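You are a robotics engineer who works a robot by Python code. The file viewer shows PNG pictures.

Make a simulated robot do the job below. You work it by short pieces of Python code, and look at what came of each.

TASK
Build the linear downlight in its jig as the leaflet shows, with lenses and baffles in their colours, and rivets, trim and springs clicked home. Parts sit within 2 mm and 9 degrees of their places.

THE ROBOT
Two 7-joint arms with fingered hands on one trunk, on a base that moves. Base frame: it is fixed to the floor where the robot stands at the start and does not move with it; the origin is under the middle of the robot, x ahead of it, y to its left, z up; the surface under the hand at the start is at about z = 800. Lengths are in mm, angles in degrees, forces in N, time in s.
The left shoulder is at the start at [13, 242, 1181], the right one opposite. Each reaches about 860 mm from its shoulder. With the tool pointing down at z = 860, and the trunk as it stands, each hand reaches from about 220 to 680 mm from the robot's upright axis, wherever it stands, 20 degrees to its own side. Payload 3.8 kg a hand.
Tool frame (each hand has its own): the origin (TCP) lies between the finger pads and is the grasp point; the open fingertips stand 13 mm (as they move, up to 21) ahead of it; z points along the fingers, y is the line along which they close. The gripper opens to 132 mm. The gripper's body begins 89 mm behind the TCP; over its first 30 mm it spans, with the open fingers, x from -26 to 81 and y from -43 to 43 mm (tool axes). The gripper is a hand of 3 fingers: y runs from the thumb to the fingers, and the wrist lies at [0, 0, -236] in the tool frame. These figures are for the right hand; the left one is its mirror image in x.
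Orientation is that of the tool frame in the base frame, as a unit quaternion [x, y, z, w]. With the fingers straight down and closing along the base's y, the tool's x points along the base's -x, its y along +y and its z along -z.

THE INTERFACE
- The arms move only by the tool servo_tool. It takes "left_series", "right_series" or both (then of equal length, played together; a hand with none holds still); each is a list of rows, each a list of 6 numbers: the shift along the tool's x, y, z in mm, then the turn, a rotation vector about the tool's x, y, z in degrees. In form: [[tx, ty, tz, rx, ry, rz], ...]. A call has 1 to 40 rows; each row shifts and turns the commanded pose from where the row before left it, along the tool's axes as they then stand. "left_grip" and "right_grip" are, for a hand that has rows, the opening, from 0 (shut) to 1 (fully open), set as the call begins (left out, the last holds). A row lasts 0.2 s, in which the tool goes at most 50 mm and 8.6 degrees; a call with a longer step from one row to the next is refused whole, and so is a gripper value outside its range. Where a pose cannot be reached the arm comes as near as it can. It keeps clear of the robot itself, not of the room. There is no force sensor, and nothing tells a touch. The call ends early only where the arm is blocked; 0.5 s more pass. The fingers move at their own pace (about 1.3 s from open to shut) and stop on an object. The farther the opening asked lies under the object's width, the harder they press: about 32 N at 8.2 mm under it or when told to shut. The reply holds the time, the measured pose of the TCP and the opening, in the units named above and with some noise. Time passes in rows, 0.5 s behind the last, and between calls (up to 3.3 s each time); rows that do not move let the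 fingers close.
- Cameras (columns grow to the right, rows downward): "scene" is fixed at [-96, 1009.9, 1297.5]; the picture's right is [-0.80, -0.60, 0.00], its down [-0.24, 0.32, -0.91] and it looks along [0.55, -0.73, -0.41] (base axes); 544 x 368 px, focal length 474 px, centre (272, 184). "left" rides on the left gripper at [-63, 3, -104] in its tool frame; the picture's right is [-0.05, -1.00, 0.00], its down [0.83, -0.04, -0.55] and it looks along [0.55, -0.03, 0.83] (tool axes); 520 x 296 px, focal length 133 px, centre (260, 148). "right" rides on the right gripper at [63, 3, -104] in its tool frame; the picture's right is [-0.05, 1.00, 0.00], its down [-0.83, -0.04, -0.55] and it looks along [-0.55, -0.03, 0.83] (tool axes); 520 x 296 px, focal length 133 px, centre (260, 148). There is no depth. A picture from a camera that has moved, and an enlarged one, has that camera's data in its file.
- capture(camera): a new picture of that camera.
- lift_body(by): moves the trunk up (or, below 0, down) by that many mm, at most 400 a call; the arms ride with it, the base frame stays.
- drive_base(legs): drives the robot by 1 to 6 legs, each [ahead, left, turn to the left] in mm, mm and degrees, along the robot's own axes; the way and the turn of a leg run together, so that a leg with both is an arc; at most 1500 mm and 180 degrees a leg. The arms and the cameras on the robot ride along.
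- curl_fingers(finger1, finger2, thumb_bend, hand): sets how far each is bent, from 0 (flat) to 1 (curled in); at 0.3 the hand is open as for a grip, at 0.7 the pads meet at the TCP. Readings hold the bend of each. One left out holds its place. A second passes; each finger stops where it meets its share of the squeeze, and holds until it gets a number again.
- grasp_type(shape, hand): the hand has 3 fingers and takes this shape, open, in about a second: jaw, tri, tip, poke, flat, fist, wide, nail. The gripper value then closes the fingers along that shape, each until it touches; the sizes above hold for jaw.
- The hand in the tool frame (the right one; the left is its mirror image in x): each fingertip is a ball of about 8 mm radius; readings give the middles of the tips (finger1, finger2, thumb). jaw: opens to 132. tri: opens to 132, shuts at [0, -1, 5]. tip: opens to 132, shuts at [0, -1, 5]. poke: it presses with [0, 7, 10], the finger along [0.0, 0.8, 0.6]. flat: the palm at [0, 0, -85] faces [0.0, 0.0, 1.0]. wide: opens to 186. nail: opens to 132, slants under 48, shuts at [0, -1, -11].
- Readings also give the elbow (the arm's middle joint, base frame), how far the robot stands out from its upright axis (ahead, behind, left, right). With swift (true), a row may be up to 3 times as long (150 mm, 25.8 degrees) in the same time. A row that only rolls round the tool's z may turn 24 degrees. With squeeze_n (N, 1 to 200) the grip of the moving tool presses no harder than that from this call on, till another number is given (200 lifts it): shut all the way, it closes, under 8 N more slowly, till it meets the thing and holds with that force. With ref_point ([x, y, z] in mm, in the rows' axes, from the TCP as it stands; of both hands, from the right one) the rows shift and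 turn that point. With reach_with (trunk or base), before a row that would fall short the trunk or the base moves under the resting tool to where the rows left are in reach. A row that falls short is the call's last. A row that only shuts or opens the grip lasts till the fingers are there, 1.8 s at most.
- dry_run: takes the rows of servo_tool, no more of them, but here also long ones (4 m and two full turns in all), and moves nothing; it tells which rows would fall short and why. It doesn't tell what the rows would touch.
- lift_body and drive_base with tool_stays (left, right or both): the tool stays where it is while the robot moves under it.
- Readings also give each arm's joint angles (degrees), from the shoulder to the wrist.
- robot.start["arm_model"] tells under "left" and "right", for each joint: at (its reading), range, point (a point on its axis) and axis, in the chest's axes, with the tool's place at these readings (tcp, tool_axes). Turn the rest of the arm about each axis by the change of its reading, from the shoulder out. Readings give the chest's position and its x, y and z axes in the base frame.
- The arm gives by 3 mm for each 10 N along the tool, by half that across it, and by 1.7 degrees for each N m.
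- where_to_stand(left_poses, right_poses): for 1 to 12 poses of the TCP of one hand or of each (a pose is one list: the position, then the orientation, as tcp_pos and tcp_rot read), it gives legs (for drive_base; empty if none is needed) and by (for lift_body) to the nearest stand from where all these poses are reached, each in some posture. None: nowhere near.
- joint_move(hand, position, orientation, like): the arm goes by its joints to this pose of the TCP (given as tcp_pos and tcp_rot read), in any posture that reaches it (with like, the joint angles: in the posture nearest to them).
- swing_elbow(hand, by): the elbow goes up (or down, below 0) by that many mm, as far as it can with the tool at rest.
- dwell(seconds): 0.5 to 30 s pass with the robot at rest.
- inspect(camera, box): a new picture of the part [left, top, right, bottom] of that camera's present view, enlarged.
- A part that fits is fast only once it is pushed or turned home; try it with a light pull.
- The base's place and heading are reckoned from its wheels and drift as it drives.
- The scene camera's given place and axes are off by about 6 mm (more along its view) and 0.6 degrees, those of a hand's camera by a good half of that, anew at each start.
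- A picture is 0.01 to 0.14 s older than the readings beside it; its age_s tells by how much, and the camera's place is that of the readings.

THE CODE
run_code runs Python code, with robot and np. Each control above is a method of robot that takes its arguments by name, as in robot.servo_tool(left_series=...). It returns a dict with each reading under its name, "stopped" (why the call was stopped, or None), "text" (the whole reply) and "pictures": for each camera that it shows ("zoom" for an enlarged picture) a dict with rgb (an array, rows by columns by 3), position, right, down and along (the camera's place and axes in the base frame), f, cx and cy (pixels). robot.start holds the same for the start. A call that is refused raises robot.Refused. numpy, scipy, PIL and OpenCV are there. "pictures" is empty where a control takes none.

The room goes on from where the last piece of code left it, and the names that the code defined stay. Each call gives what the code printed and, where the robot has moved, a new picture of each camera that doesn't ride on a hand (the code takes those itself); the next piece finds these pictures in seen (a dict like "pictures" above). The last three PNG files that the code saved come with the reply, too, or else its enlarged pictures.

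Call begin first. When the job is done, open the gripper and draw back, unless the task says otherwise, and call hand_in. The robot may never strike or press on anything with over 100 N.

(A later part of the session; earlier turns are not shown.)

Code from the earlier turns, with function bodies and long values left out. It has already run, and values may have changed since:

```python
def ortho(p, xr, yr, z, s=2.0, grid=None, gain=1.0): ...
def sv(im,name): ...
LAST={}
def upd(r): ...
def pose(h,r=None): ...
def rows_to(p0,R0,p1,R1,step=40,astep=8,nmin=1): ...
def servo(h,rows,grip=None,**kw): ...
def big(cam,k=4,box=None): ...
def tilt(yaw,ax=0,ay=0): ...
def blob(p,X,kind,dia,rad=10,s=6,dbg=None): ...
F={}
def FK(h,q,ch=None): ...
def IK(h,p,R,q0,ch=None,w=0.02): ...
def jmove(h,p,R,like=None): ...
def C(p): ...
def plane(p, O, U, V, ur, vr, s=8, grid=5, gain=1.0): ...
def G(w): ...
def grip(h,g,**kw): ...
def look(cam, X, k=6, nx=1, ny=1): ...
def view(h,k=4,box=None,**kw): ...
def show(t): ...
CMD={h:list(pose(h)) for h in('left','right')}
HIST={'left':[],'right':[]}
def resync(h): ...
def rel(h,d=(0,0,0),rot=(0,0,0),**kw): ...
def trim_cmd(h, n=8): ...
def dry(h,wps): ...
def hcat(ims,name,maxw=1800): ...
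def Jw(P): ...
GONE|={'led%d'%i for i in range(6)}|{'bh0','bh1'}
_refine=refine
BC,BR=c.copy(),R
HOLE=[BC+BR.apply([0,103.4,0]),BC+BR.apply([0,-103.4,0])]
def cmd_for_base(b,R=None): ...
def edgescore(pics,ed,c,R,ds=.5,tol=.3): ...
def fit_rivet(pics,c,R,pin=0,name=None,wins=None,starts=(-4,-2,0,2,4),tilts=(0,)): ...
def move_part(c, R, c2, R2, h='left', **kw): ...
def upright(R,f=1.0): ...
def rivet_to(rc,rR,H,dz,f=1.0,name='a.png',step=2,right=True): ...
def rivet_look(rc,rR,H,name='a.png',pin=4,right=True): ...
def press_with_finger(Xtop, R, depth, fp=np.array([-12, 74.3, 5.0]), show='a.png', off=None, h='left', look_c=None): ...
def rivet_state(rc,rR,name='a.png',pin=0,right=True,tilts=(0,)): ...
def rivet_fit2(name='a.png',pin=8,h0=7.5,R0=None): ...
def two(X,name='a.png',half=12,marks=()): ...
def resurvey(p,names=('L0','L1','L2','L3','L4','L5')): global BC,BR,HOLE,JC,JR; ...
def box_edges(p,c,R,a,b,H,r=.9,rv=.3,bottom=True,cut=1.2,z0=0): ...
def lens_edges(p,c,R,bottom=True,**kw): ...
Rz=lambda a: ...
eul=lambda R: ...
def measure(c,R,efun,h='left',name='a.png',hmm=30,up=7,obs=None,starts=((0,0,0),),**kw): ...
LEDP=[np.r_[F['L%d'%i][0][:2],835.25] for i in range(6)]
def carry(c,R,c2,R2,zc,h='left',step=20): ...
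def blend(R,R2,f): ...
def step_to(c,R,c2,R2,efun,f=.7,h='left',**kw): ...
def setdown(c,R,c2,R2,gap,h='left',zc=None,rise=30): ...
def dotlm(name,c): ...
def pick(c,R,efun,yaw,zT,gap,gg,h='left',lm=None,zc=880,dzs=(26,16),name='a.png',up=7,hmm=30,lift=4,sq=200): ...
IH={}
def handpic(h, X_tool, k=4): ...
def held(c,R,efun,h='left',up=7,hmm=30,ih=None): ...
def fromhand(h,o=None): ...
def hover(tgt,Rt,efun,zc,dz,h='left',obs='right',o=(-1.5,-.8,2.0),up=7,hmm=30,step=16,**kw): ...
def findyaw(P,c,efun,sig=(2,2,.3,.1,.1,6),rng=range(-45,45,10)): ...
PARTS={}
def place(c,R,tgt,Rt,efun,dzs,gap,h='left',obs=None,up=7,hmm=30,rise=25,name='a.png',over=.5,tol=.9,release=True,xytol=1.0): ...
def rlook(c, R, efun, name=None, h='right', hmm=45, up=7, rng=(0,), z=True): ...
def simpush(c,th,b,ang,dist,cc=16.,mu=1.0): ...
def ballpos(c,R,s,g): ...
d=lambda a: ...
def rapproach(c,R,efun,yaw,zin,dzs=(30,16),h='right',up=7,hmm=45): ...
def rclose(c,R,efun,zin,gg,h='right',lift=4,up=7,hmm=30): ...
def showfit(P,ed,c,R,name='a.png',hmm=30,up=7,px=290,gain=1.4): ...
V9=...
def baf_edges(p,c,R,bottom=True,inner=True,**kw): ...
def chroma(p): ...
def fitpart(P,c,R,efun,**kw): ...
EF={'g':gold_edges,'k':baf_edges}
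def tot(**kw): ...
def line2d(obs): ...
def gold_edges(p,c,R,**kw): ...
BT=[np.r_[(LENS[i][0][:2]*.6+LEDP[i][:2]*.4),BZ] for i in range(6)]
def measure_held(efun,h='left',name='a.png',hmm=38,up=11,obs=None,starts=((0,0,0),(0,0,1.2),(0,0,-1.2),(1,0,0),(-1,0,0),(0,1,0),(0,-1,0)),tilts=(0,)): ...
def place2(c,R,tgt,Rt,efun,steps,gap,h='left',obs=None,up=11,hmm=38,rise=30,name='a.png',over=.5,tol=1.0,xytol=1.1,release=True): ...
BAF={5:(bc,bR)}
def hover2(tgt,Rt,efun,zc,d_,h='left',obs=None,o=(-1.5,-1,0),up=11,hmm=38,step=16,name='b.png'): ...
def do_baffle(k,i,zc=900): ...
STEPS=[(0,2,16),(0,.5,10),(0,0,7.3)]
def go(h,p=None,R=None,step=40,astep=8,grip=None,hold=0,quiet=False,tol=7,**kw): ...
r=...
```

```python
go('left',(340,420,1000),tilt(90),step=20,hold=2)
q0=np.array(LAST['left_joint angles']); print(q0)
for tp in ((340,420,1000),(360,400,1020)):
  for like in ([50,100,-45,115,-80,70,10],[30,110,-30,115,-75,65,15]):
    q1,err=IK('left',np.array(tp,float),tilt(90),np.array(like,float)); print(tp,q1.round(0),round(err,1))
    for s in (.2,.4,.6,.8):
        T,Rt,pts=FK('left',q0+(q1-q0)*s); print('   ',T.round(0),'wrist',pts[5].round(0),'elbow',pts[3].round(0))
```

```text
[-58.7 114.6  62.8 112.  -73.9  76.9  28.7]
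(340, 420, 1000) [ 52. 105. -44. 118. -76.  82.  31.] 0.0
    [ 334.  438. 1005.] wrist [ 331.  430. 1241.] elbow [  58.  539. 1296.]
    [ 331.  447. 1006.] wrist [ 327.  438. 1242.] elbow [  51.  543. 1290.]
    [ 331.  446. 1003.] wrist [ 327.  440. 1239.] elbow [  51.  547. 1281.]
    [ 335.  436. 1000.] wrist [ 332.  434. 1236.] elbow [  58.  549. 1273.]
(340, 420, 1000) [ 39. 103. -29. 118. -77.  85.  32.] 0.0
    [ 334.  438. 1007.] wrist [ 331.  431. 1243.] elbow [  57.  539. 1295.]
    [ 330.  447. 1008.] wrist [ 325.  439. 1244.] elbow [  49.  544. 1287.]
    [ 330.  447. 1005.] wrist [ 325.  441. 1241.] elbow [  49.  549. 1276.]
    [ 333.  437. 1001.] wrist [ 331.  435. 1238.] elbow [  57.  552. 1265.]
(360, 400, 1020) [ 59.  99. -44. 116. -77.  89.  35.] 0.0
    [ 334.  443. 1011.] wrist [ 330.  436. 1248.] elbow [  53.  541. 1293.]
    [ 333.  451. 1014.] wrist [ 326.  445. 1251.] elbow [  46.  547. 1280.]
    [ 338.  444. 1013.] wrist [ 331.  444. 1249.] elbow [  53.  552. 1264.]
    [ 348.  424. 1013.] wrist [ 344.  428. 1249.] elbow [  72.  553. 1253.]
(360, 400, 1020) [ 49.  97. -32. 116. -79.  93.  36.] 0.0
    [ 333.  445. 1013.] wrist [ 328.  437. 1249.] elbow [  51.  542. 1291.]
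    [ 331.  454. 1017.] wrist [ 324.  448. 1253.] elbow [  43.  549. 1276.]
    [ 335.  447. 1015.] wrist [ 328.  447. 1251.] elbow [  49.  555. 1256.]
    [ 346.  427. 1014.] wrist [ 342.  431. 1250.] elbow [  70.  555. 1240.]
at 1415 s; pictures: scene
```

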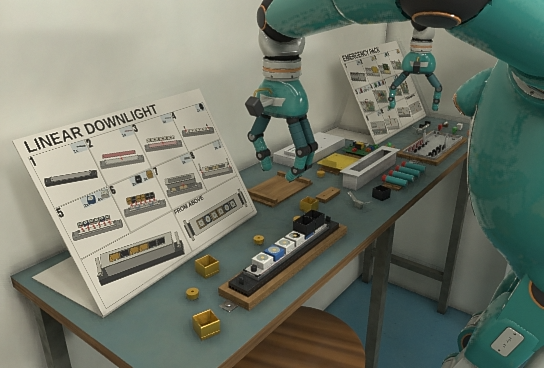

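```python
q1,err=IK('left',np.array([360,400,1000.]),tilt(90),np.array([60,80,-50,116,-88,90,35.])); print(q1.round(0),err)
r=jmove('left',(360,400,1000),tilt(90),like=q1); print(r['left_joint angles'],r['left_tcp_pos'],r['left_elbow'])
CMD['left']=[np.array([360,400,1000.]),tilt(90)]
print(dry('left',[((428,190,910),tilt(90)),((428,190,823),tilt(90))]))
bc,bR=do_baffle('g2',3,zc=910); print(LAST['left_joint angles'])
```

```text
[ 58.  99. -47. 117. -79.  86.  35.] 0.004673505688316279
[55.3, 98.8, -43.5, 116.6, -79.0, 86.6, 35.2] [359.9, 399.5, 1000.6] [100.4, 546.4, 1249.6]
every row is in reach
part [428.12 189.8  800.59] [ 0.32 -0.17 -0.25] sc [90. 97.] in hand [ 0.69  0.32 57.99] [ 0.31 -0.46 -0.21] off [ 0.29  0.93 -0.82 -0.13  0.14  0.04] 1
part [428.15 189.67 800.53] [ 0.44 -0.3   0.  ] sc [71. 91.] in hand [-0.31 -0.2  46.09] [-0.06 -0.28 -0.49] off [-0.36  0.47  0.39  0.03 -0.22  0.05] 1
part [428.37 189.59 800.42] [ 0.51 -0.15 -0.49] sc [ 66. 101.] in hand [-0.5  -0.03 23.75] [-0.2  -0.33  0.55] off [ 0.01  0.04  0.55  0.13 -0.39  0.1 ] 1
trim [ 0.17  0.57 -0.77]
gap 28.5 [[-11.2, 22.4, 4.6], [11.6, 20.6, 4.4], [-0.2, -21.8, 4.3]]
held [-1.1   0.14 20.68] [-0.2  1.9 -0.5] sc [102.]
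held [-0.4   0.64 23.19] [-0.8  3.5 -0.1] sc [109.]
part [341.46 376.78 870.92] [ 3.  -0.9  0.7] sc [93. 85.] in hand [-0.44  0.   23.04] [ 0.2  0.4 -0.7] off [-0.5 -0.1 -0.3] 5
err [ 1.61  0.86 -0.08]
[48.8, 91.9, -52.6, 124.0, -96.2, 77.4, 46.8]
at 1441 s; pictures: scene, a.png, b.png
```

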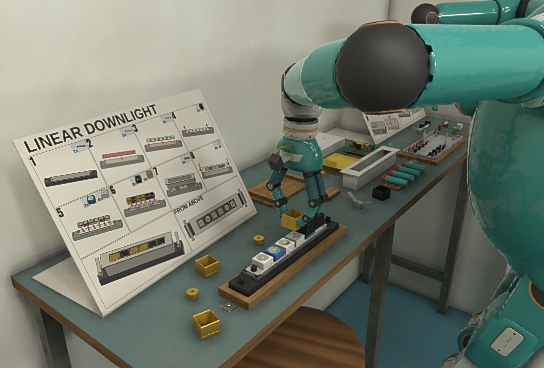

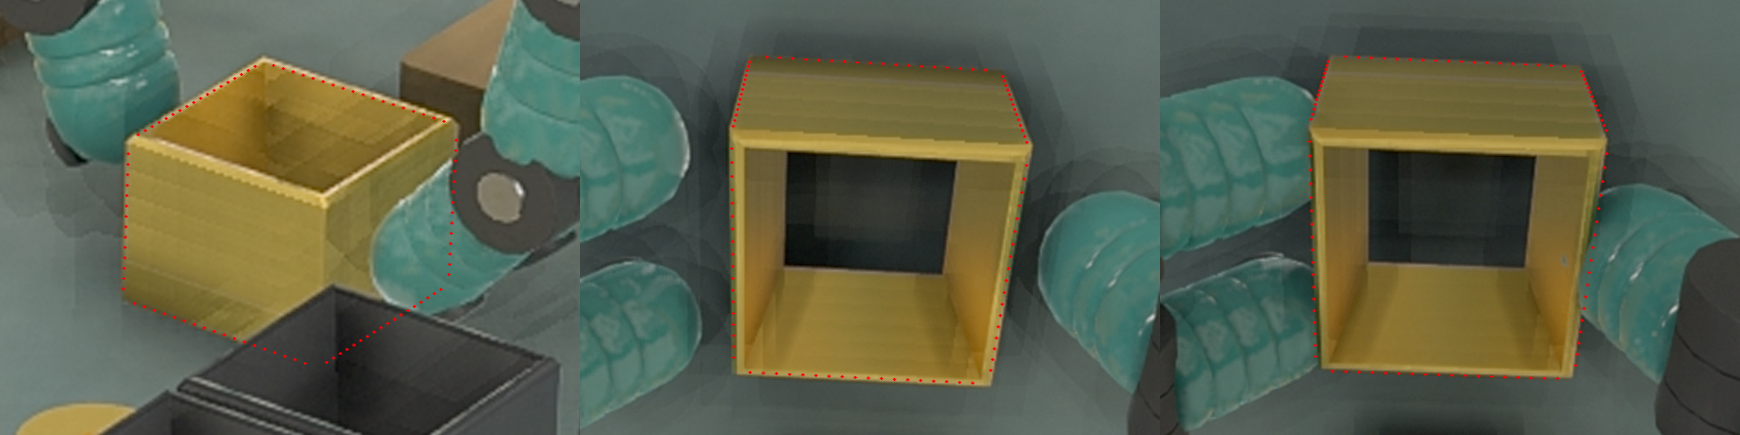

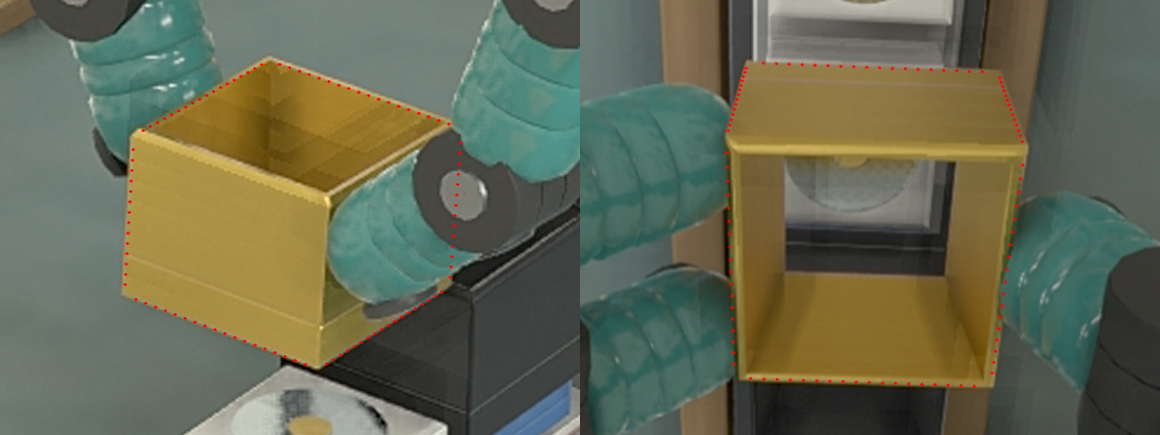

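```python
def gold_edges(p,c,R,**kw): return baf_edges(p,c,R,**dict(dict(a=15.5,fo=10.6,ai=13.7),**kw))
EF['g']=gold_edges
bc,bR,v,im=measure_held(gold_edges,name='b.png')
bc,bR,ok=place2(bc,bR,BT[3]+[0,.15,0],BR,gold_edges,[(0,2.5,26)]+STEPS,40); BAF[3]=(bc,bR)
```

```text
part [341.19 376.99 871.2 ] [4.1 0.  1.1] sc [108. 130.] in hand [-0.71  0.29 22.82] [-0.8 -0.7 -1. ] off [-0.4 -0.2 -0.3] 5
part [340.81 375.34 869.26] [ 0.5 -0.6 -0.3] sc [116. 121.] in hand [-0.72  0.22 22.92] [-0.4 -1.2 -0.9] off [ 0.3 -0.4  0.1] 3
 err [ 0.96 -0.23  0.26]
part [339.29 374.75 859.04] [ 0.1  0.2 -0.3] sc [115. 115.] in hand [-0.7   0.26 22.76] [-1.  -1.1 -0.9] off [-0.5 -0.6 -0. ] 4
 err [-0.55 -0.31  0.04]
part [340.18 373.39 854.11] [-1.3 -1.4 -0.4] sc [ 89. 150.] in hand [-0.87  0.23 21.93] [ 0.7  0.2 -0.8] off [ 0.1 -0.8  0.3] 4
 err [ 0.33 -0.18  1.11]
part [340.21 374.09 848.83] [ 1.3 -0.8 -0.3] sc [126. 119.] in hand [-1.12  0.16 22.88] [ 0.4 -2.  -0.8] off [ 0.1  0.1 -0.3] 4
 err [ 0.37  1.03 -1.47]
part [340.   373.64 844.08] [-0.7 -1.1  0.6] sc [ 89. 149.] in hand [-1.03  0.05 21.48] [ 1.  -0.2 -1.4] off [-0.  -0.  -0.1] 4
 down [0.15 0.57 1.08]
NOT RELEASED
at 1450 s; pictures: scene, b.png, a.png
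```

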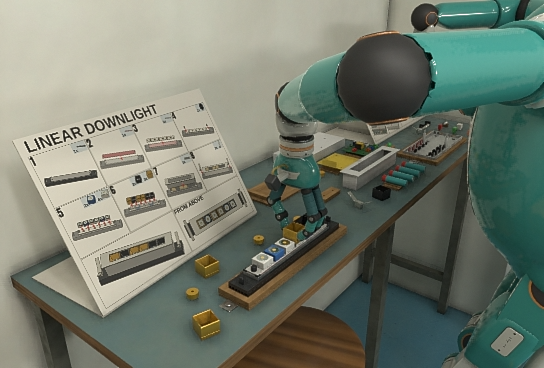

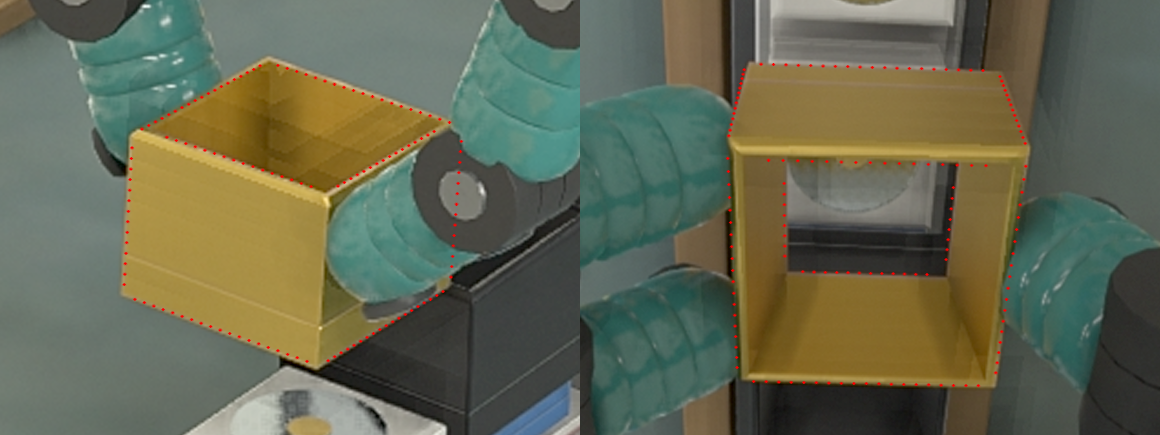

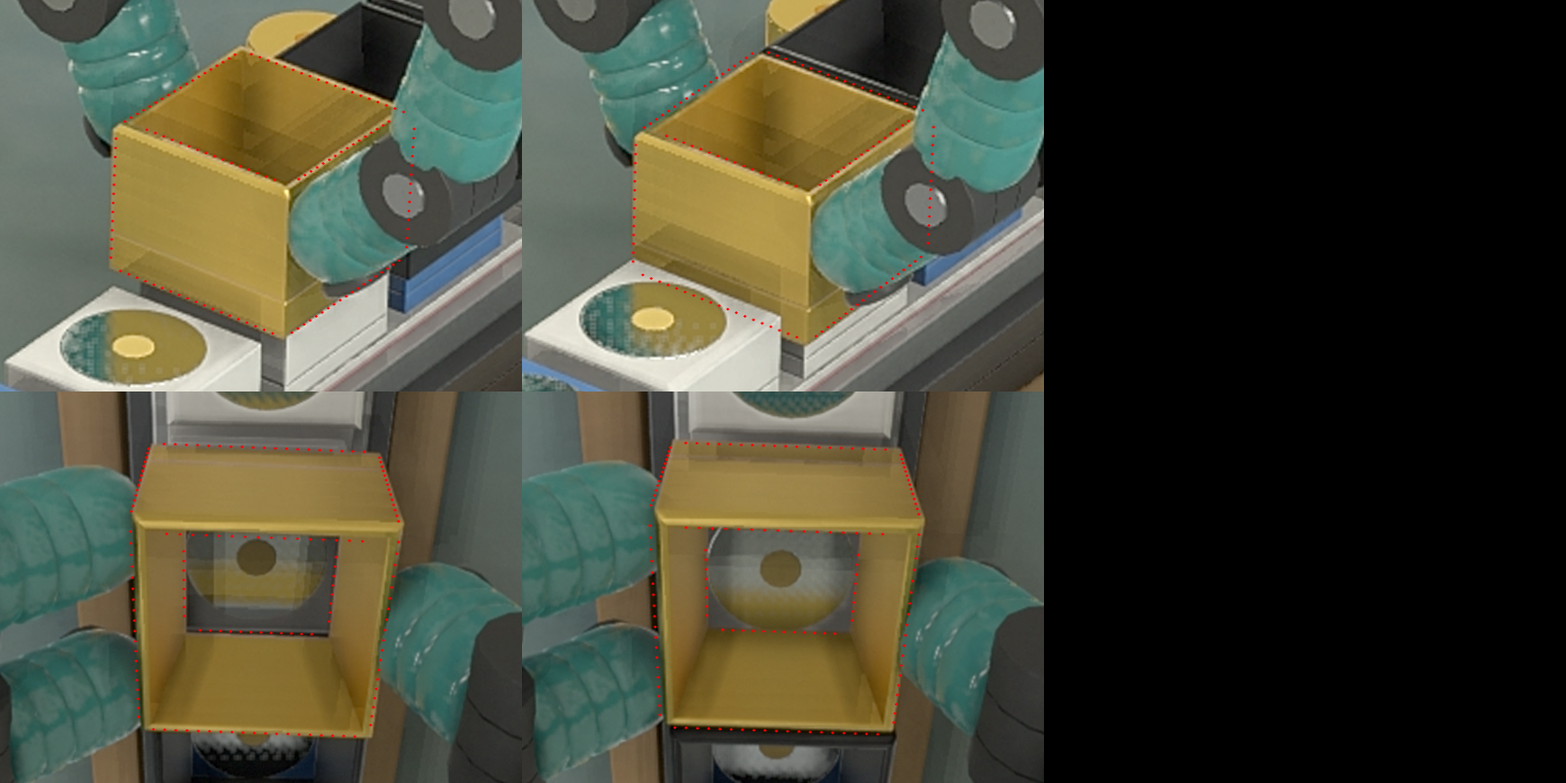

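```python
grip('left',G(40)); rel('left',hold=3,quiet=True); rel('left',[0,0,45],step=4,hold=1,quiet=True)
def gold_edges(p,c,R,**kw): return baf_edges(p,c,R,**dict(dict(a=15.42,fo=10.7,ai=13.9,H=23.2),**kw))
EF['g']=gold_edges
def rowview(name='a.png',y=(285,495)):
    a=C(big('scene',6,[245,205,335,300]))
    i1=plane(a,Jw([-15.4,0,0])*[1,0,0],(0,-1,0),(0,0,1),(-y[1],-y[0]),(830,875),8,4,1.7)
    i2=ortho(a,(318,362),y,866.3,8,4,1.7)
    sv(np.vstack([i1,i2]),name); return a
rowview('a.png')
c,R,v,im=measure(BT[3].copy(),BR,gold_edges,up=11,hmm=38,name='b.png'); print(c-BT[3]); BAF[3]=(c,R)
```

```text
part [339.91 373.69 843.05] [1.48 0.97 0.24] sc [132. 115.] in hand [-2.21  0.1  66.25] [-1.07 -2.3  -1.04] off [-0.22 -0.53 -1.33  0.02 -0.09  0.04] 4
[0.06 0.78 0.05]
at 1455 s; pictures: scene, a.png, b.png
```

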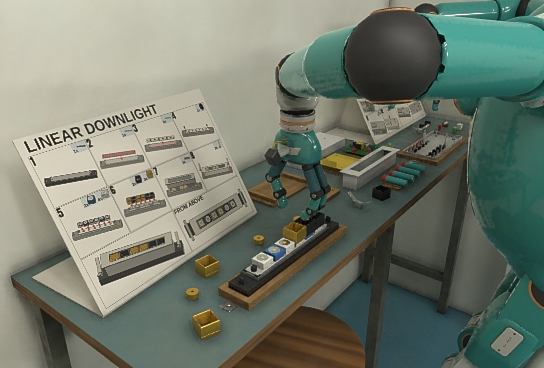

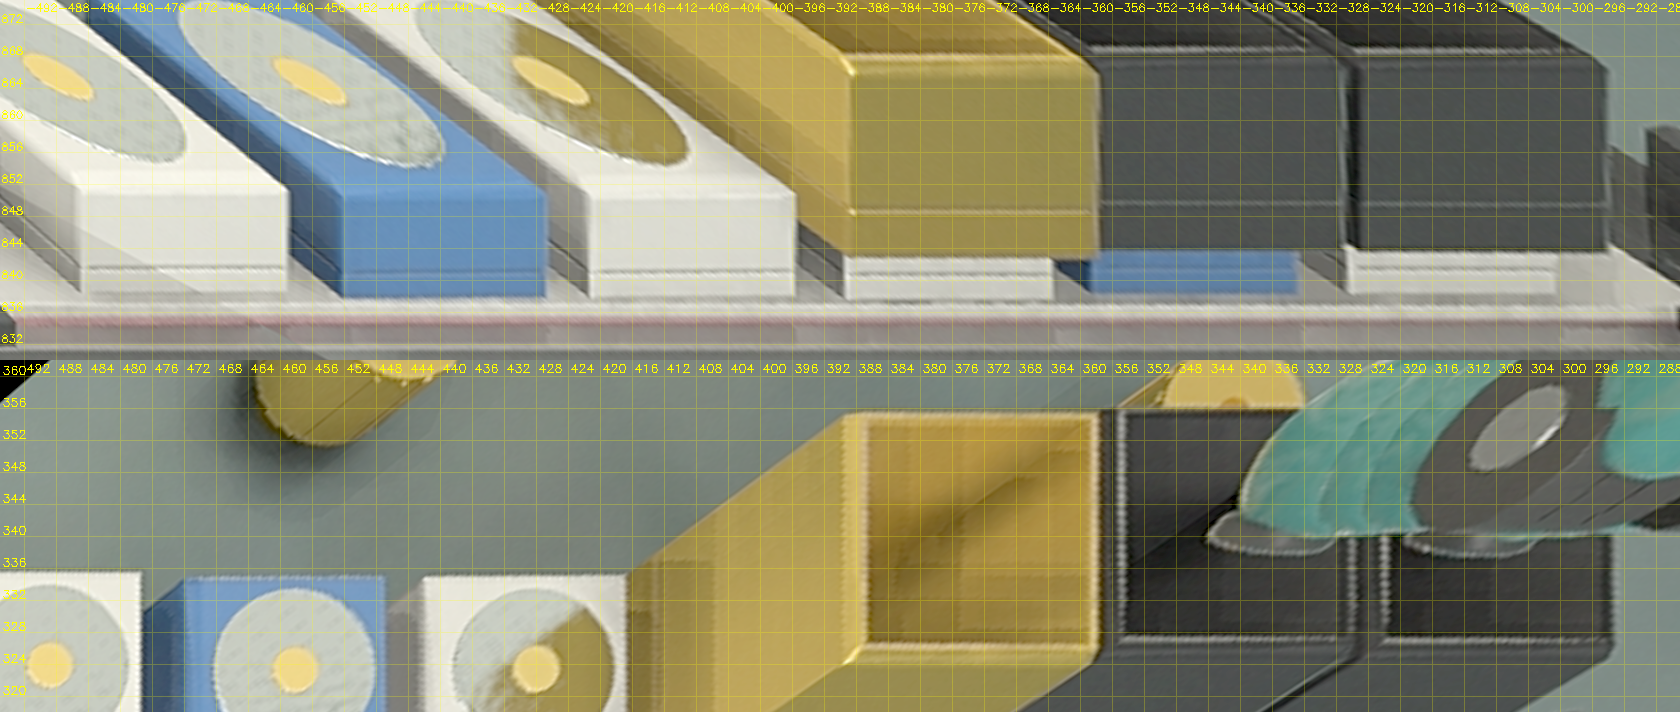

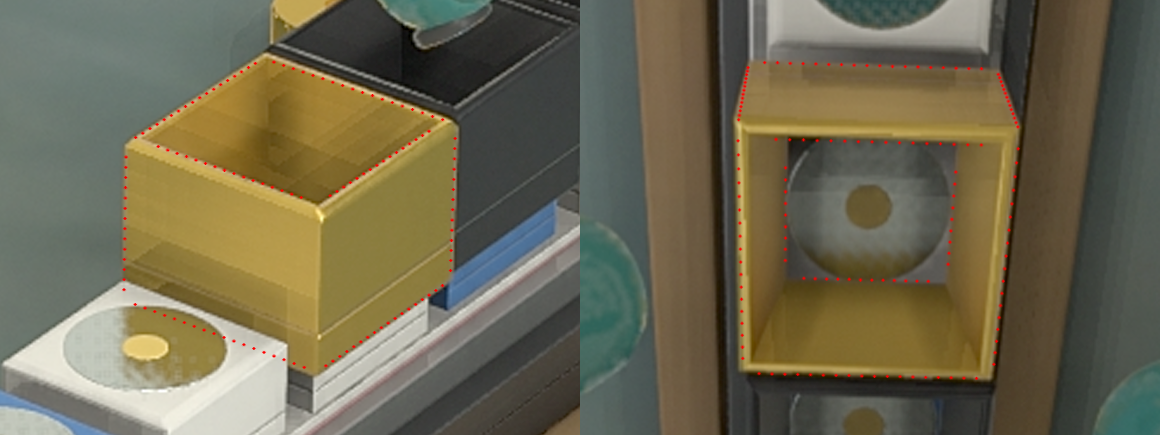

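```python
BT[2][1]=LEDP[2][1]+.35; BT[1][1]=LEDP[1][1]-.05; BT[0][1]=LEDP[0][1]-.2
PARTS['g1']=(np.array([435.9,508.9,800.8]),Rz(-9.3))
bc,bR=do_baffle('g1',2,zc=910); print(LAST['left_joint angles'])
```

```text
part [435.67 509.1  801.65] [ 0.51  0.18 -9.7 ] sc [118. 145.] in hand [-1.91  0.14 57.16] [-0.51 -0.64  0.34] off [-0.71 -1.53 -0.78 -0.18 -0.3  -0.06] 1
part [435.89 508.86 801.21] [ 0.81 -0.41 -9.3 ] sc [122. 169.] in hand [ 0.42 -0.81 45.56] [ 0.36 -0.56 -0.07] off [-1.52 -1.21  0.4   0.06 -0.39 -0.13] 1
part [435.76 509.19 801.16] [ 1.14 -0.23 -9.22] sc [ 82. 159.] in hand [ 0.32  0.5  21.33] [ 0.66 -1.26 -0.04] off [-0.53 -0.78 -1.3  -0.11  0.1  -0.04] 1
trim [-0.71 -0.26  1.11]
gap 28.1 [[-12.6, 21.9, 5.4], [12.4, 20.7, 5.0], [0.0, -21.9, 4.2]]
held [ 0.12 -0.02 22.38] [ 0.4 -1.6 -1.2] sc [139.]
held [ 0.1  -0.35 21.57] [ 1.4  0.1 -1.1] sc [174.]
part [341.21 409.27 870.72] [ 0.6 -0.1 -0.1] sc [104. 138.] in hand [ 0.17 -0.32 21.95] [ 1.5 -0.5 -1.2] off [-0.1 -0.2  0.1] 3
err [ 1.22  0.93 -0.28]
[45.6, 96.0, -51.3, 117.9, -89.3, 73.7, 34.5]
at 1475 s; pictures: scene, a.png, b.png
```

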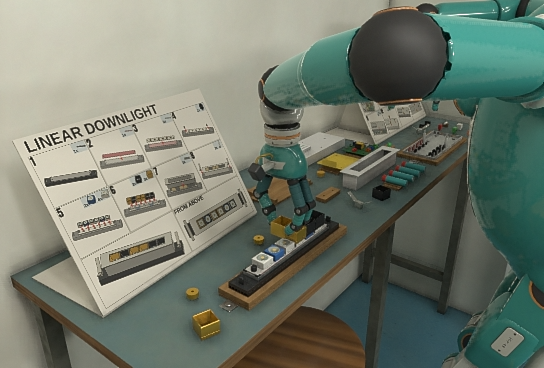

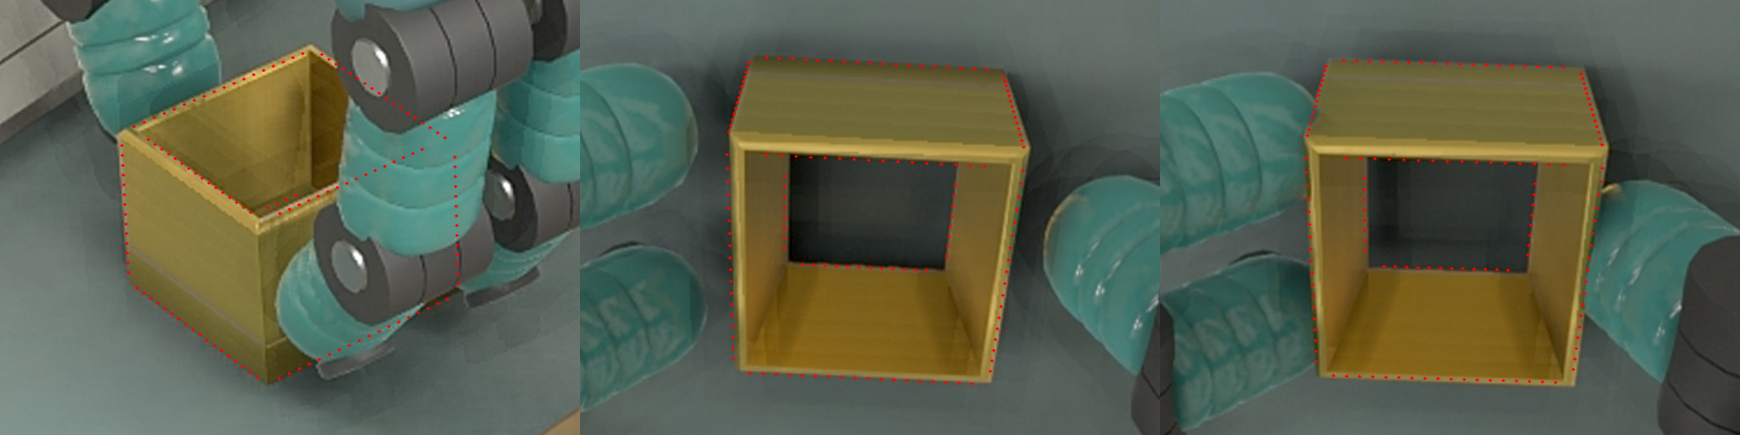

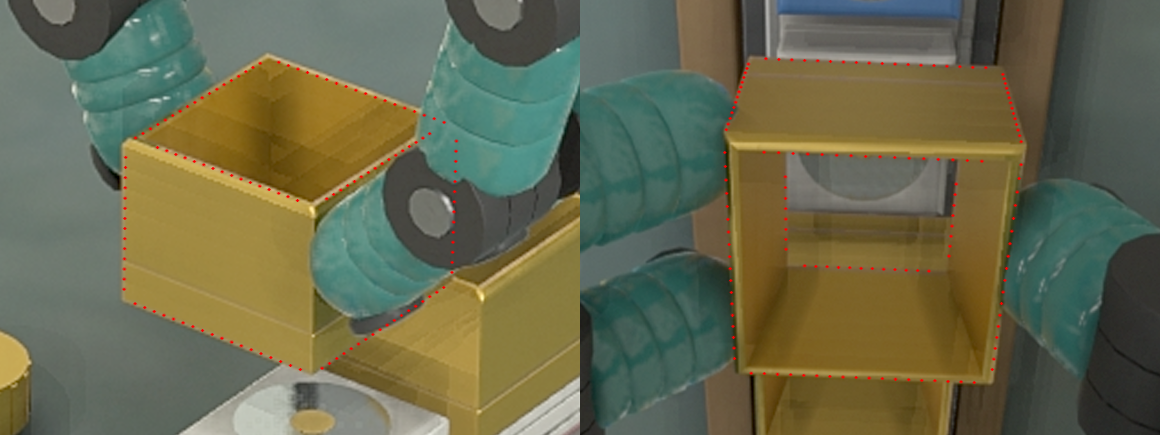

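```python
bc,bR,ok=place2(bc,bR,BT[2],BR,gold_edges,STEPS,40,tol=1.3,rise=40); BAF[2]=(bc,bR)
if ok:
    go('left',(350,200,935),tilt(90),step=25,quiet=True); go('left',(335,30,900),tilt(85),step=25,grip=G(60),hold=5,quiet=True)
    V12=view('left',4,[0,0,520,222],verbose=True); S5=look('scene',(327,27,812))
    f=max((findyaw([S5,V12],np.array([327+dx,27+dy,800.6]),baf_edges,rng=(-18,-12,-6)) for dx in (-3,0,3) for dy in (-3,0,3,6)),key=lambda f:sum(f[3])); print(f[0],eul(f[1]),f[3]); PARTS['k3']=f[:2]
    hcat(showfit([S5,V12],f[2],f[0],f[1],None,hmm=50,up=11)+[ortho(V12,(260,450),(-60,150),820,2.3,20,1.5)],'b.png')
```

```text
part [340.07 407.11 858.62] [ 0.8 -0.3  0. ] sc [122. 140.] in hand [-0.03 -0.37 21.87] [ 1.7 -1.5 -1.3] off [-0.1 -0.5 -0.3] 4
 err [ 0.07 -0.23 -0.38]
part [340.6  405.67 852.2 ] [ 0.5  0.1 -0.2] sc [131. 140.] in hand [-0.06 -0.33 21.84] [ 1.6 -1.5 -1.1] off [ 0.5 -0.8 -1.2] 4
 err [ 0.61 -0.17 -0.8 ]
part [340.75 405.7  850.77] [ 0.2 -0.   0. ] sc [120. 138.] in hand [-0.04 -0.4  21.86] [ 1.8 -1.2 -1.4] off [ 0.9 -0.3 -0.7] 4
 err [0.76 0.37 0.47]
part [339.83 405.39 842.98] [ 1.7 -0.4 -0.1] sc [102. 135.] in hand [-0.38 -0.44 21.56] [ 2.1 -2.8 -1.3] off [ 0.2 -0.9 -0.4] 3
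 down [-0.16  0.05 -0.02]
part [339.84 405.78 843.27] [ 1.84 -0.84  0.1 ] sc [133. 143.] in hand [-1.87 -1.59 61.37] [ 2.55 -2.84 -1.5 ] off [ 0.17 -1.28 -0.32  0.22  0.03 -0.18] 4
 FINAL [-0.16  0.44  0.27] [ 1.8 -0.8  0.1]
refine ['nut0', 'yh'] 29 res 0.08 tcp shift [ 0.49  0.08 -0.15] rot [0.05 0.03 0.01]
[327.6   28.68 800.54] [  0.03  -0.22 -11.78] [177.3263234957611, 148.5796710976698]
at 1491 s; pictures: scene, a.png, b.png
```

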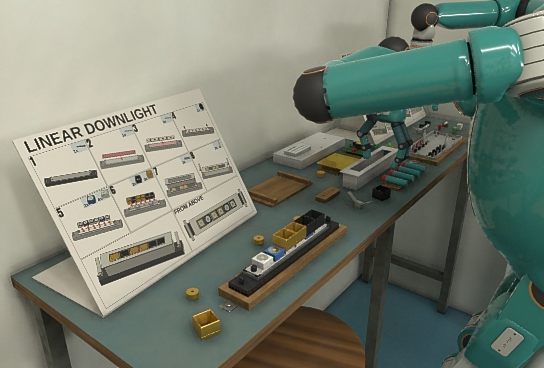

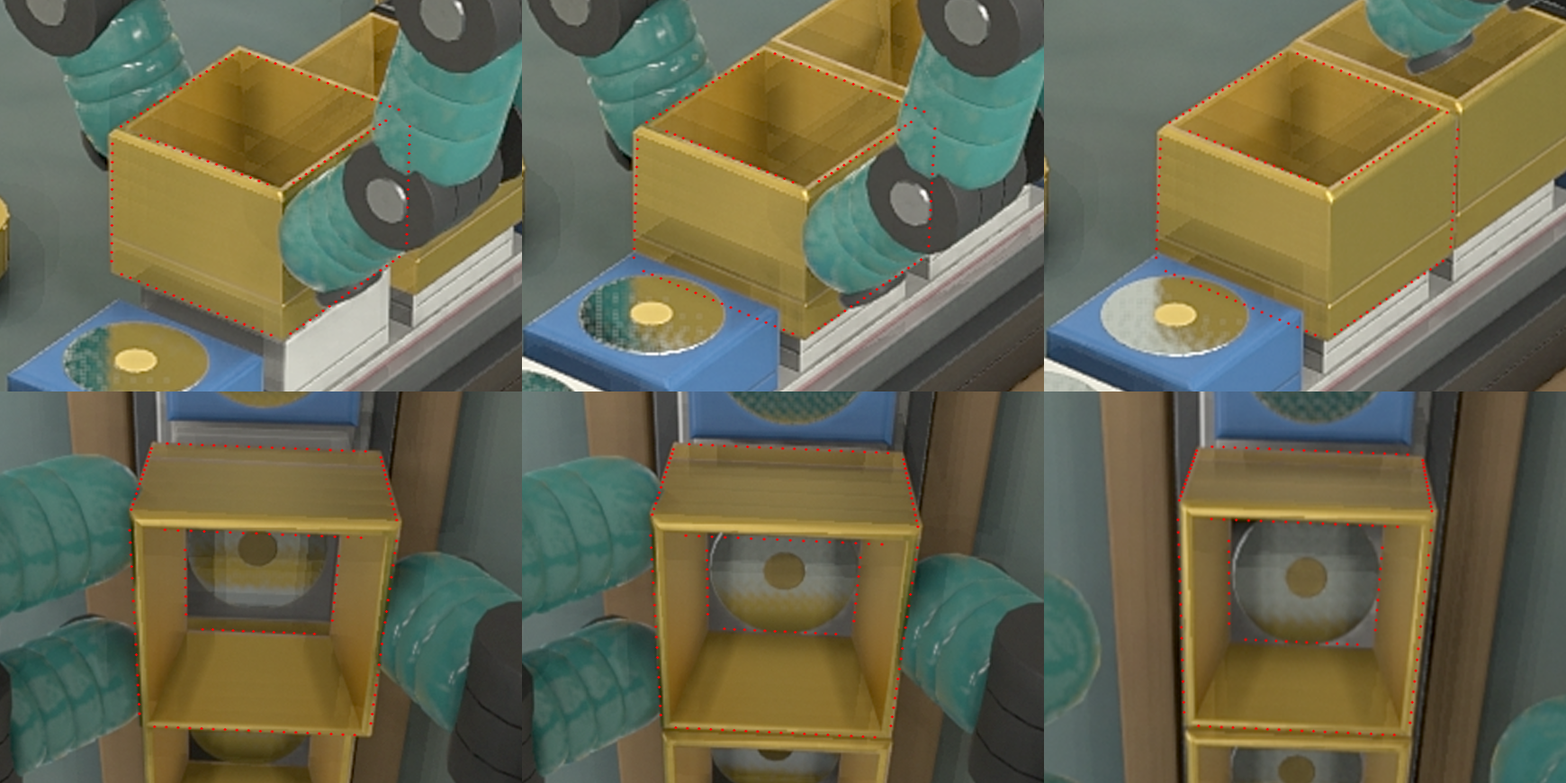

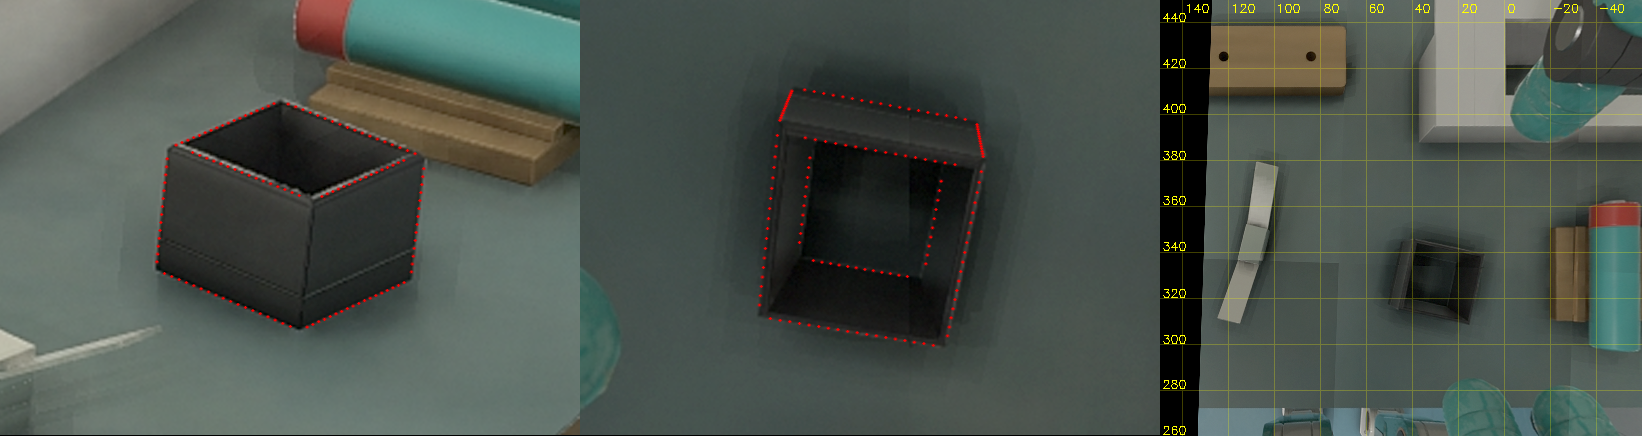

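```python
BT[1][1]=LEDP[1][1]+.1
c,R=PARTS['k3']
c,R=pick(c,R,baf_edges,90+eul(R)[2],c[2]+22.8,40,26.1,lift=4,zc=890,dzs=(36,22),up=11,hmm=38)
assert abs(IH['left'][0][0])<1.5 and 20<IH['left'][0][2]<25.5
GONE.add('P1')
rel('left',[0,0,72],step=6,quiet=True)
bc,bR=hover2(BT[1],BR,baf_edges,878,np.array([0,3,28.]),o=(0,0,0)); print(LAST['left_joint angles'])
```

```text
part [327.61  28.56 800.46] [  0.12   0.06 -12.12] sc [174. 147.] in hand [ 0.43  1.5  59.41] [-0.14  0.04  0.42] off [ 1.45 -0.15  0.52  0.15 -0.11  0.08] 2
part [327.57  28.66 800.53] [  0.17   0.09 -12.05] sc [154. 151.] in hand [-0.38 -1.02 45.14] [ 0.08 -0.4   0.38] off [ 0.52 -0.17  0.86 -0.04  0.11  0.19] 2
part [327.45  28.83 800.57] [  0.23   0.15 -12.42] sc [131. 157.] in hand [-0.85  0.11 21.95] [-0.01 -0.49  0.22] off [ 0.86 -0.76 -0.13 -0.17  0.19 -0.01] 2
trim [0.   0.77 0.82]
gap 28.4 [[-11.7, 20.6, 5.3], [12.0, 20.6, 4.2], [-0.6, -23.5, 4.3]]
held [-0.07 -0.7  21.6 ] [ 0.8 -0.8 -0.2] sc [146.]
held [-0.26 -0.8  21.16] [ 0.7 -0.5 -0.7] sc [117.]
part [339.82 439.18 869.71] [-0.4 -0.4 -0. ] sc [118. 144.] in hand [-0.   -0.7  21.55] [ 0.9 -0.  -0.7] off [-0.1 -0.7 -0.9] 1
err [-0.17 -0.91 -1.29]
[45.2, 100.2, -54.5, 115.3, -86.5, 68.5, 28.6]
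at 1514 s; pictures: scene, a.png, b.png
```

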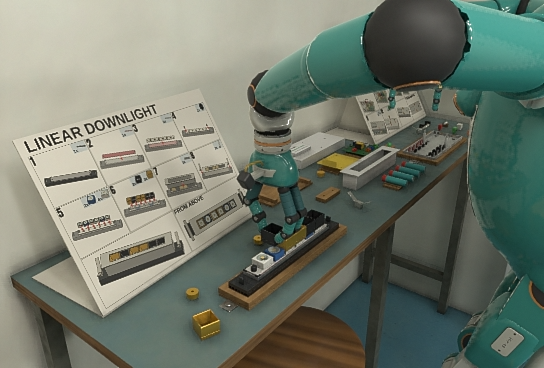

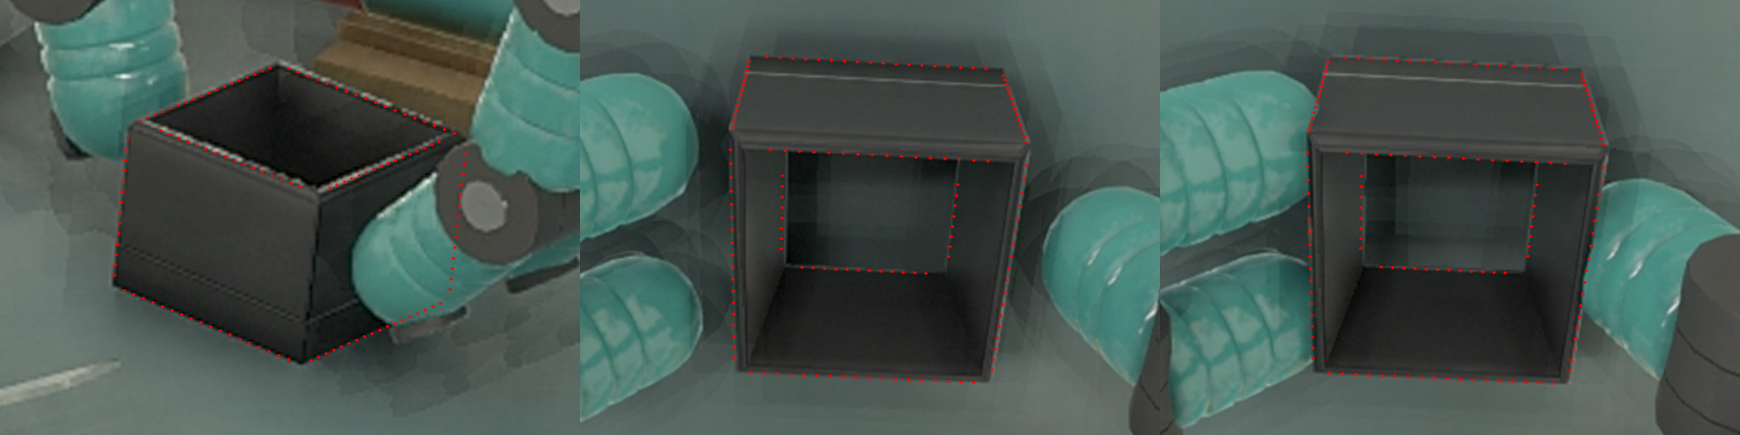

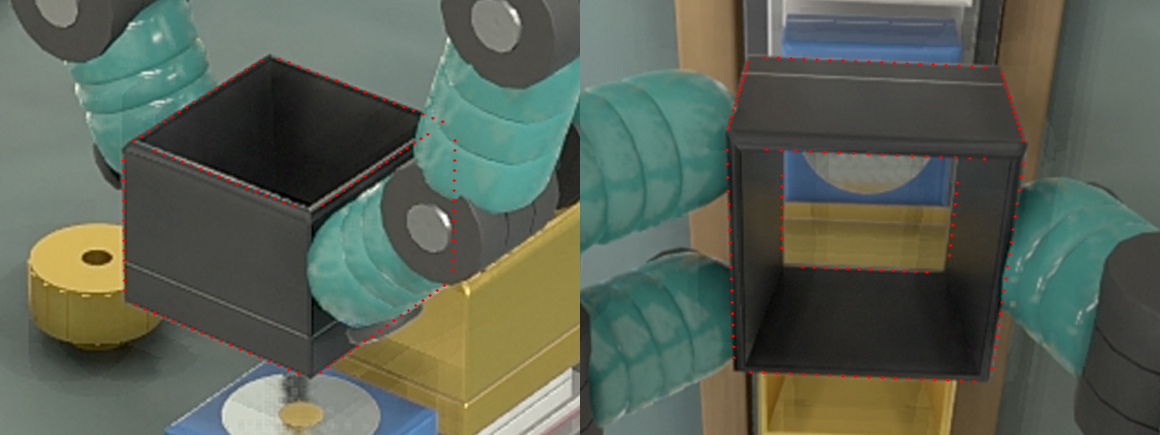

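```python
bc,bR,ok=place2(bc,bR,BT[1],BR,baf_edges,STEPS,40,tol=1.0,rise=40,name='c.png'); BAF[1]=(bc,bR)
if ok:
    print(dry('left',[((328,619.5,910),tilt(70.6)),((328,619.5,823),tilt(70.6))]))
    bc,bR=do_baffle('g0',0,zc=910); print(LAST['left_joint angles'])
```

```text
part [340.36 438.85 858.81] [-0.1 -0.1 -0. ] sc [114. 147.] in hand [ 0.07 -0.73 21.62] [ 0.8  0.  -0.7] off [ 0.1 -0.8 -1. ] 1
 err [ 0.37 -0.24 -0.19]
part [340.54 436.94 852.86] [-0.1  0.1 -0.1] sc [ 97. 143.] in hand [ 0.07 -0.67 21.65] [ 0.7 -0.  -0.6] off [ 0.6 -1.3 -1.1] 1
 err [ 0.55 -0.65 -0.14]
part [340.47 437.02 850.93] [-0.1  0.  -0.1] sc [103. 145.] in hand [ 0.03 -0.63 21.56] [ 0.7 -0.  -0.6] off [ 0.8 -1.  -0.6] 1
 err [ 0.47 -0.07  0.63]
part [339.83 437.26 843.06] [ 0.1 -0.6 -0.2] sc [ 89. 139.] in hand [ 0.02 -0.84 21.21] [ 1.3 -0.2 -0.6] off [ 0.1 -0.8 -0.4] 1
 down [-0.17  0.17  0.06]
part [339.35 437.18 842.97] [ 0.07  1.5  -0.56] sc [143. 157.] in hand [ 0.18 -1.46 60.35] [-0.71 -0.17 -0.18] off [-0.45 -0.66 -1.32 -0.19 -0.34  0.01] 2
 FINAL [-0.64  0.09 -0.03] [ 0.1  1.5 -0.6]
every row is in reach
part [327.49 619.74 801.04] [  0.75   0.46 -19.33] sc [138. 156.] in hand [-0.8   1.69 55.57] [-0.8  -0.69  0.03] off [ 0.61 -0.98 -3.13 -0.05 -0.34  0.08] 1
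part [327.64 619.62 800.95] [  0.75   0.07 -19.2 ] sc [121. 154.] in hand [-0.27  0.07 45.98] [ 0.29 -0.85 -0.13] off [ 0.64 -1.11 -1.95 -0.03  0.03  0.14] 1
part [327.96 619.38 800.66] [  0.86  -0.5  -18.87] sc [ 86. 172.] in hand [-0.58 -0.52 22.82] [ 0.83 -1.11 -0.41] off [ 0.42 -1.61 -2.8  -0.17  0.23  0.05] 1
trim [0.53 0.32 0.26]
gap 29.0 [[-11.6, 20.9, 4.9], [11.9, 22.3, 5.6], [0.2, -22.3, 2.4]]
held [-0.65 -0.   22.09] [ 1.2 -1.8 -0.4] sc [155.]
held [-0.48  0.03 21.95] [ 0.9 -0.4 -0. ] sc [169.]
part [341.12 472.74 869.39] [ 1.6  1.2 -1.1] sc [111. 109.] in hand [-0.28  0.47 21.77] [-0.1 -2.2  1. ] off [ 0.3 -0.3 -1.8] 0
err [ 0.88  0.95 -1.61]
[42.3, 102.8, -51.8, 110.8, -83.0, 67.7, 22.1]
at 1545 s; pictures: scene, c.png, a.png, b.png
```

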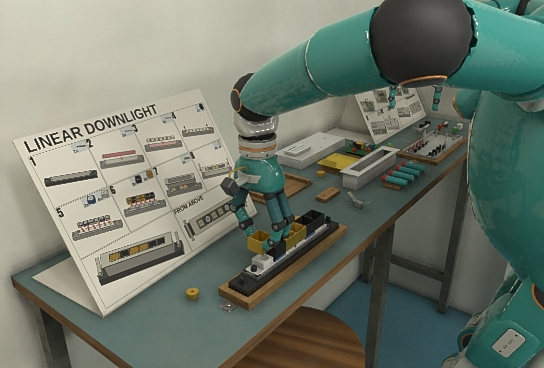

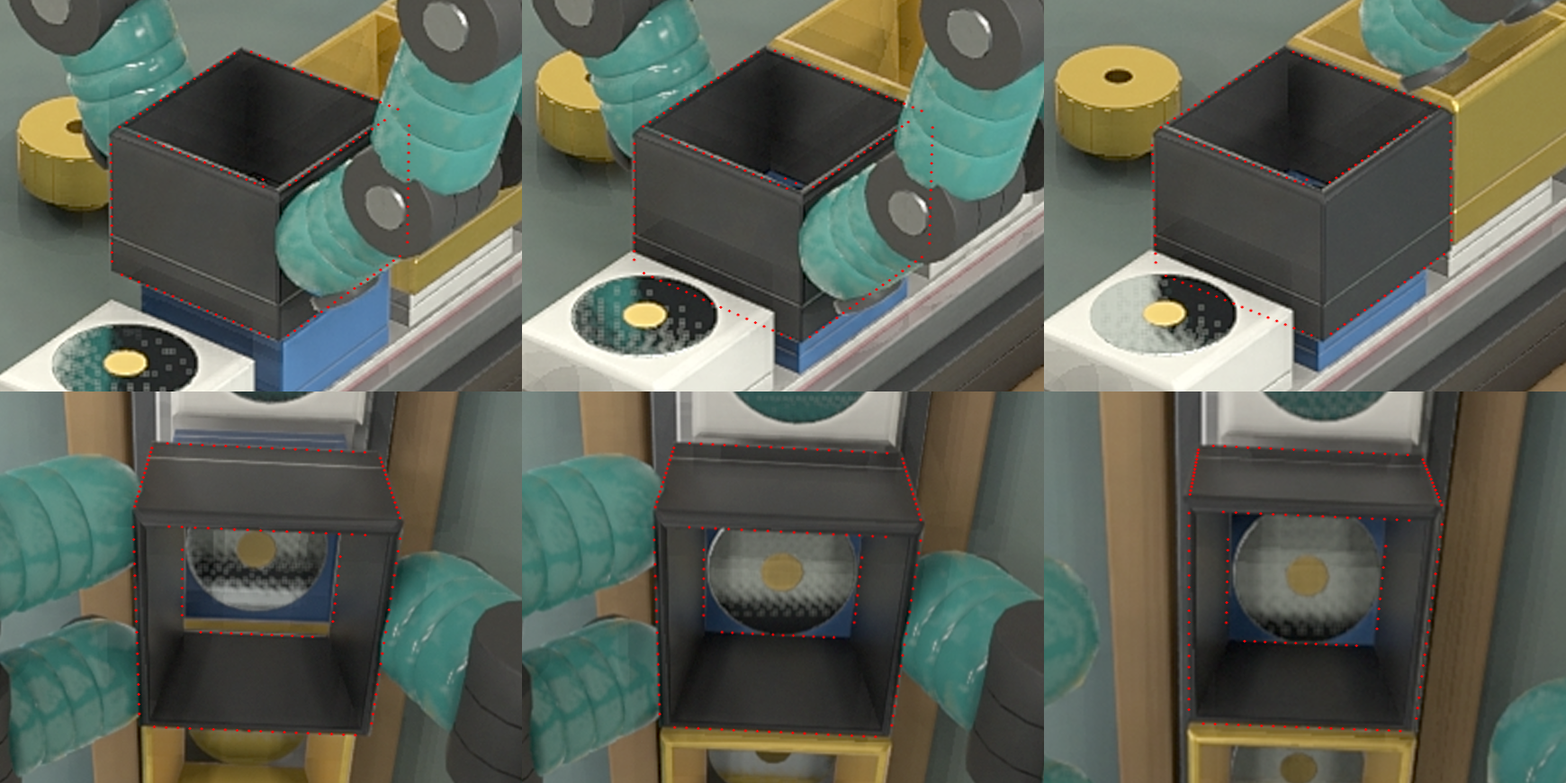

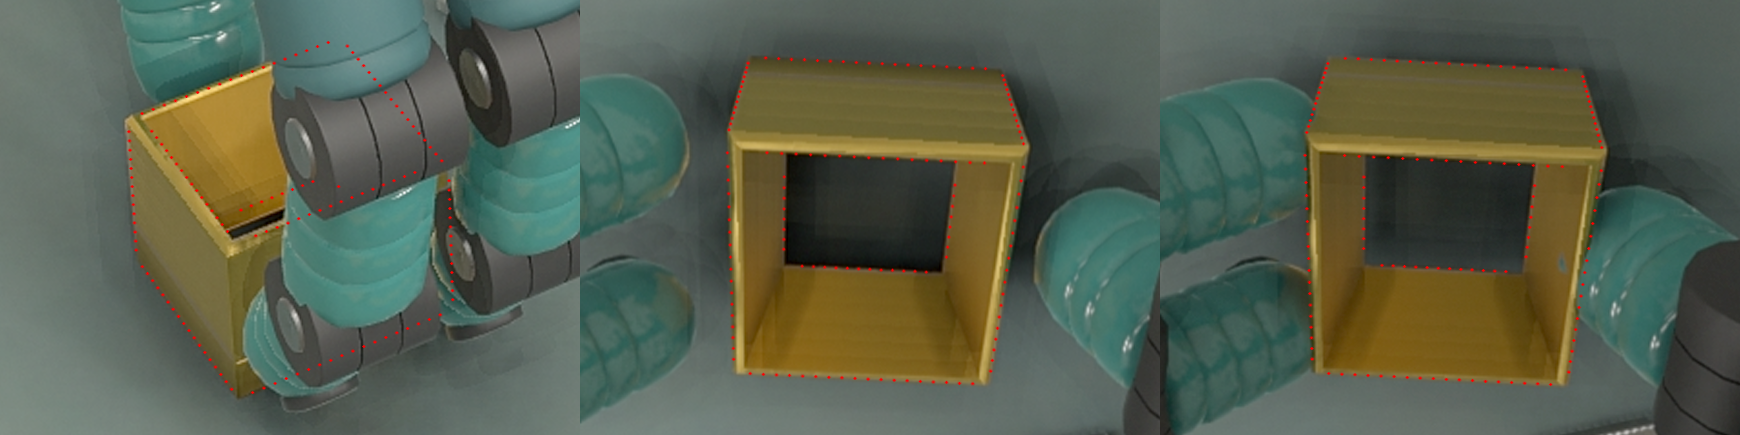

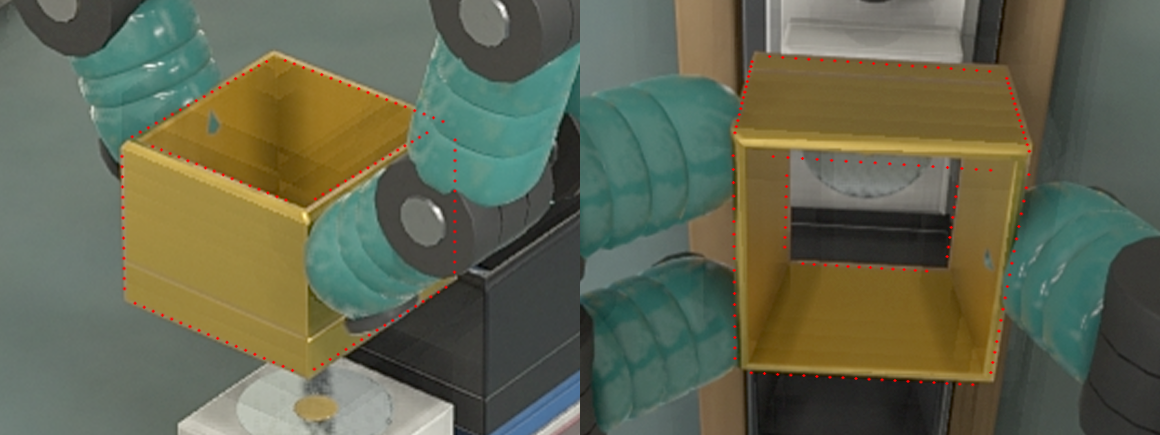

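```python
_refine.__defaults__=((1.0,0.12),9.5,True,(),True)
b=blob(V9,HOLE[0]+[0,0,4.3],'dark',11.3,rad=9.5); print(b, HOLE[0])
F['rv0']=[HOLE[0]+[0.1,0.05,4.3],'dark',11.3]
v=view('left',3,[0,0,520,197],verbose=True,sig=(1.2,.12))
bc,bR,v,im=measure_held(gold_edges,name='b.png')
```

```text
(array([626.46, 442.69]), array([341.37, 491.38, 839.54]), np.float64(13.656288864057094)) [340.26 492.39 835.24]
refine ['rv0'] 144 res 0.26 tcp shift [ 0.69 -0.04 -0.3 ] rot [0.13 0.07 0.03]
part [341.05 472.75 869.45] [ 1.6  1.2 -0.8] sc [116. 107.] in hand [-0.59  0.49 21.78] [-0.1 -2.2  0.7] off [ 0.2 -0.5 -1.7] 1
at 1546 s; pictures: scene, b.png
```

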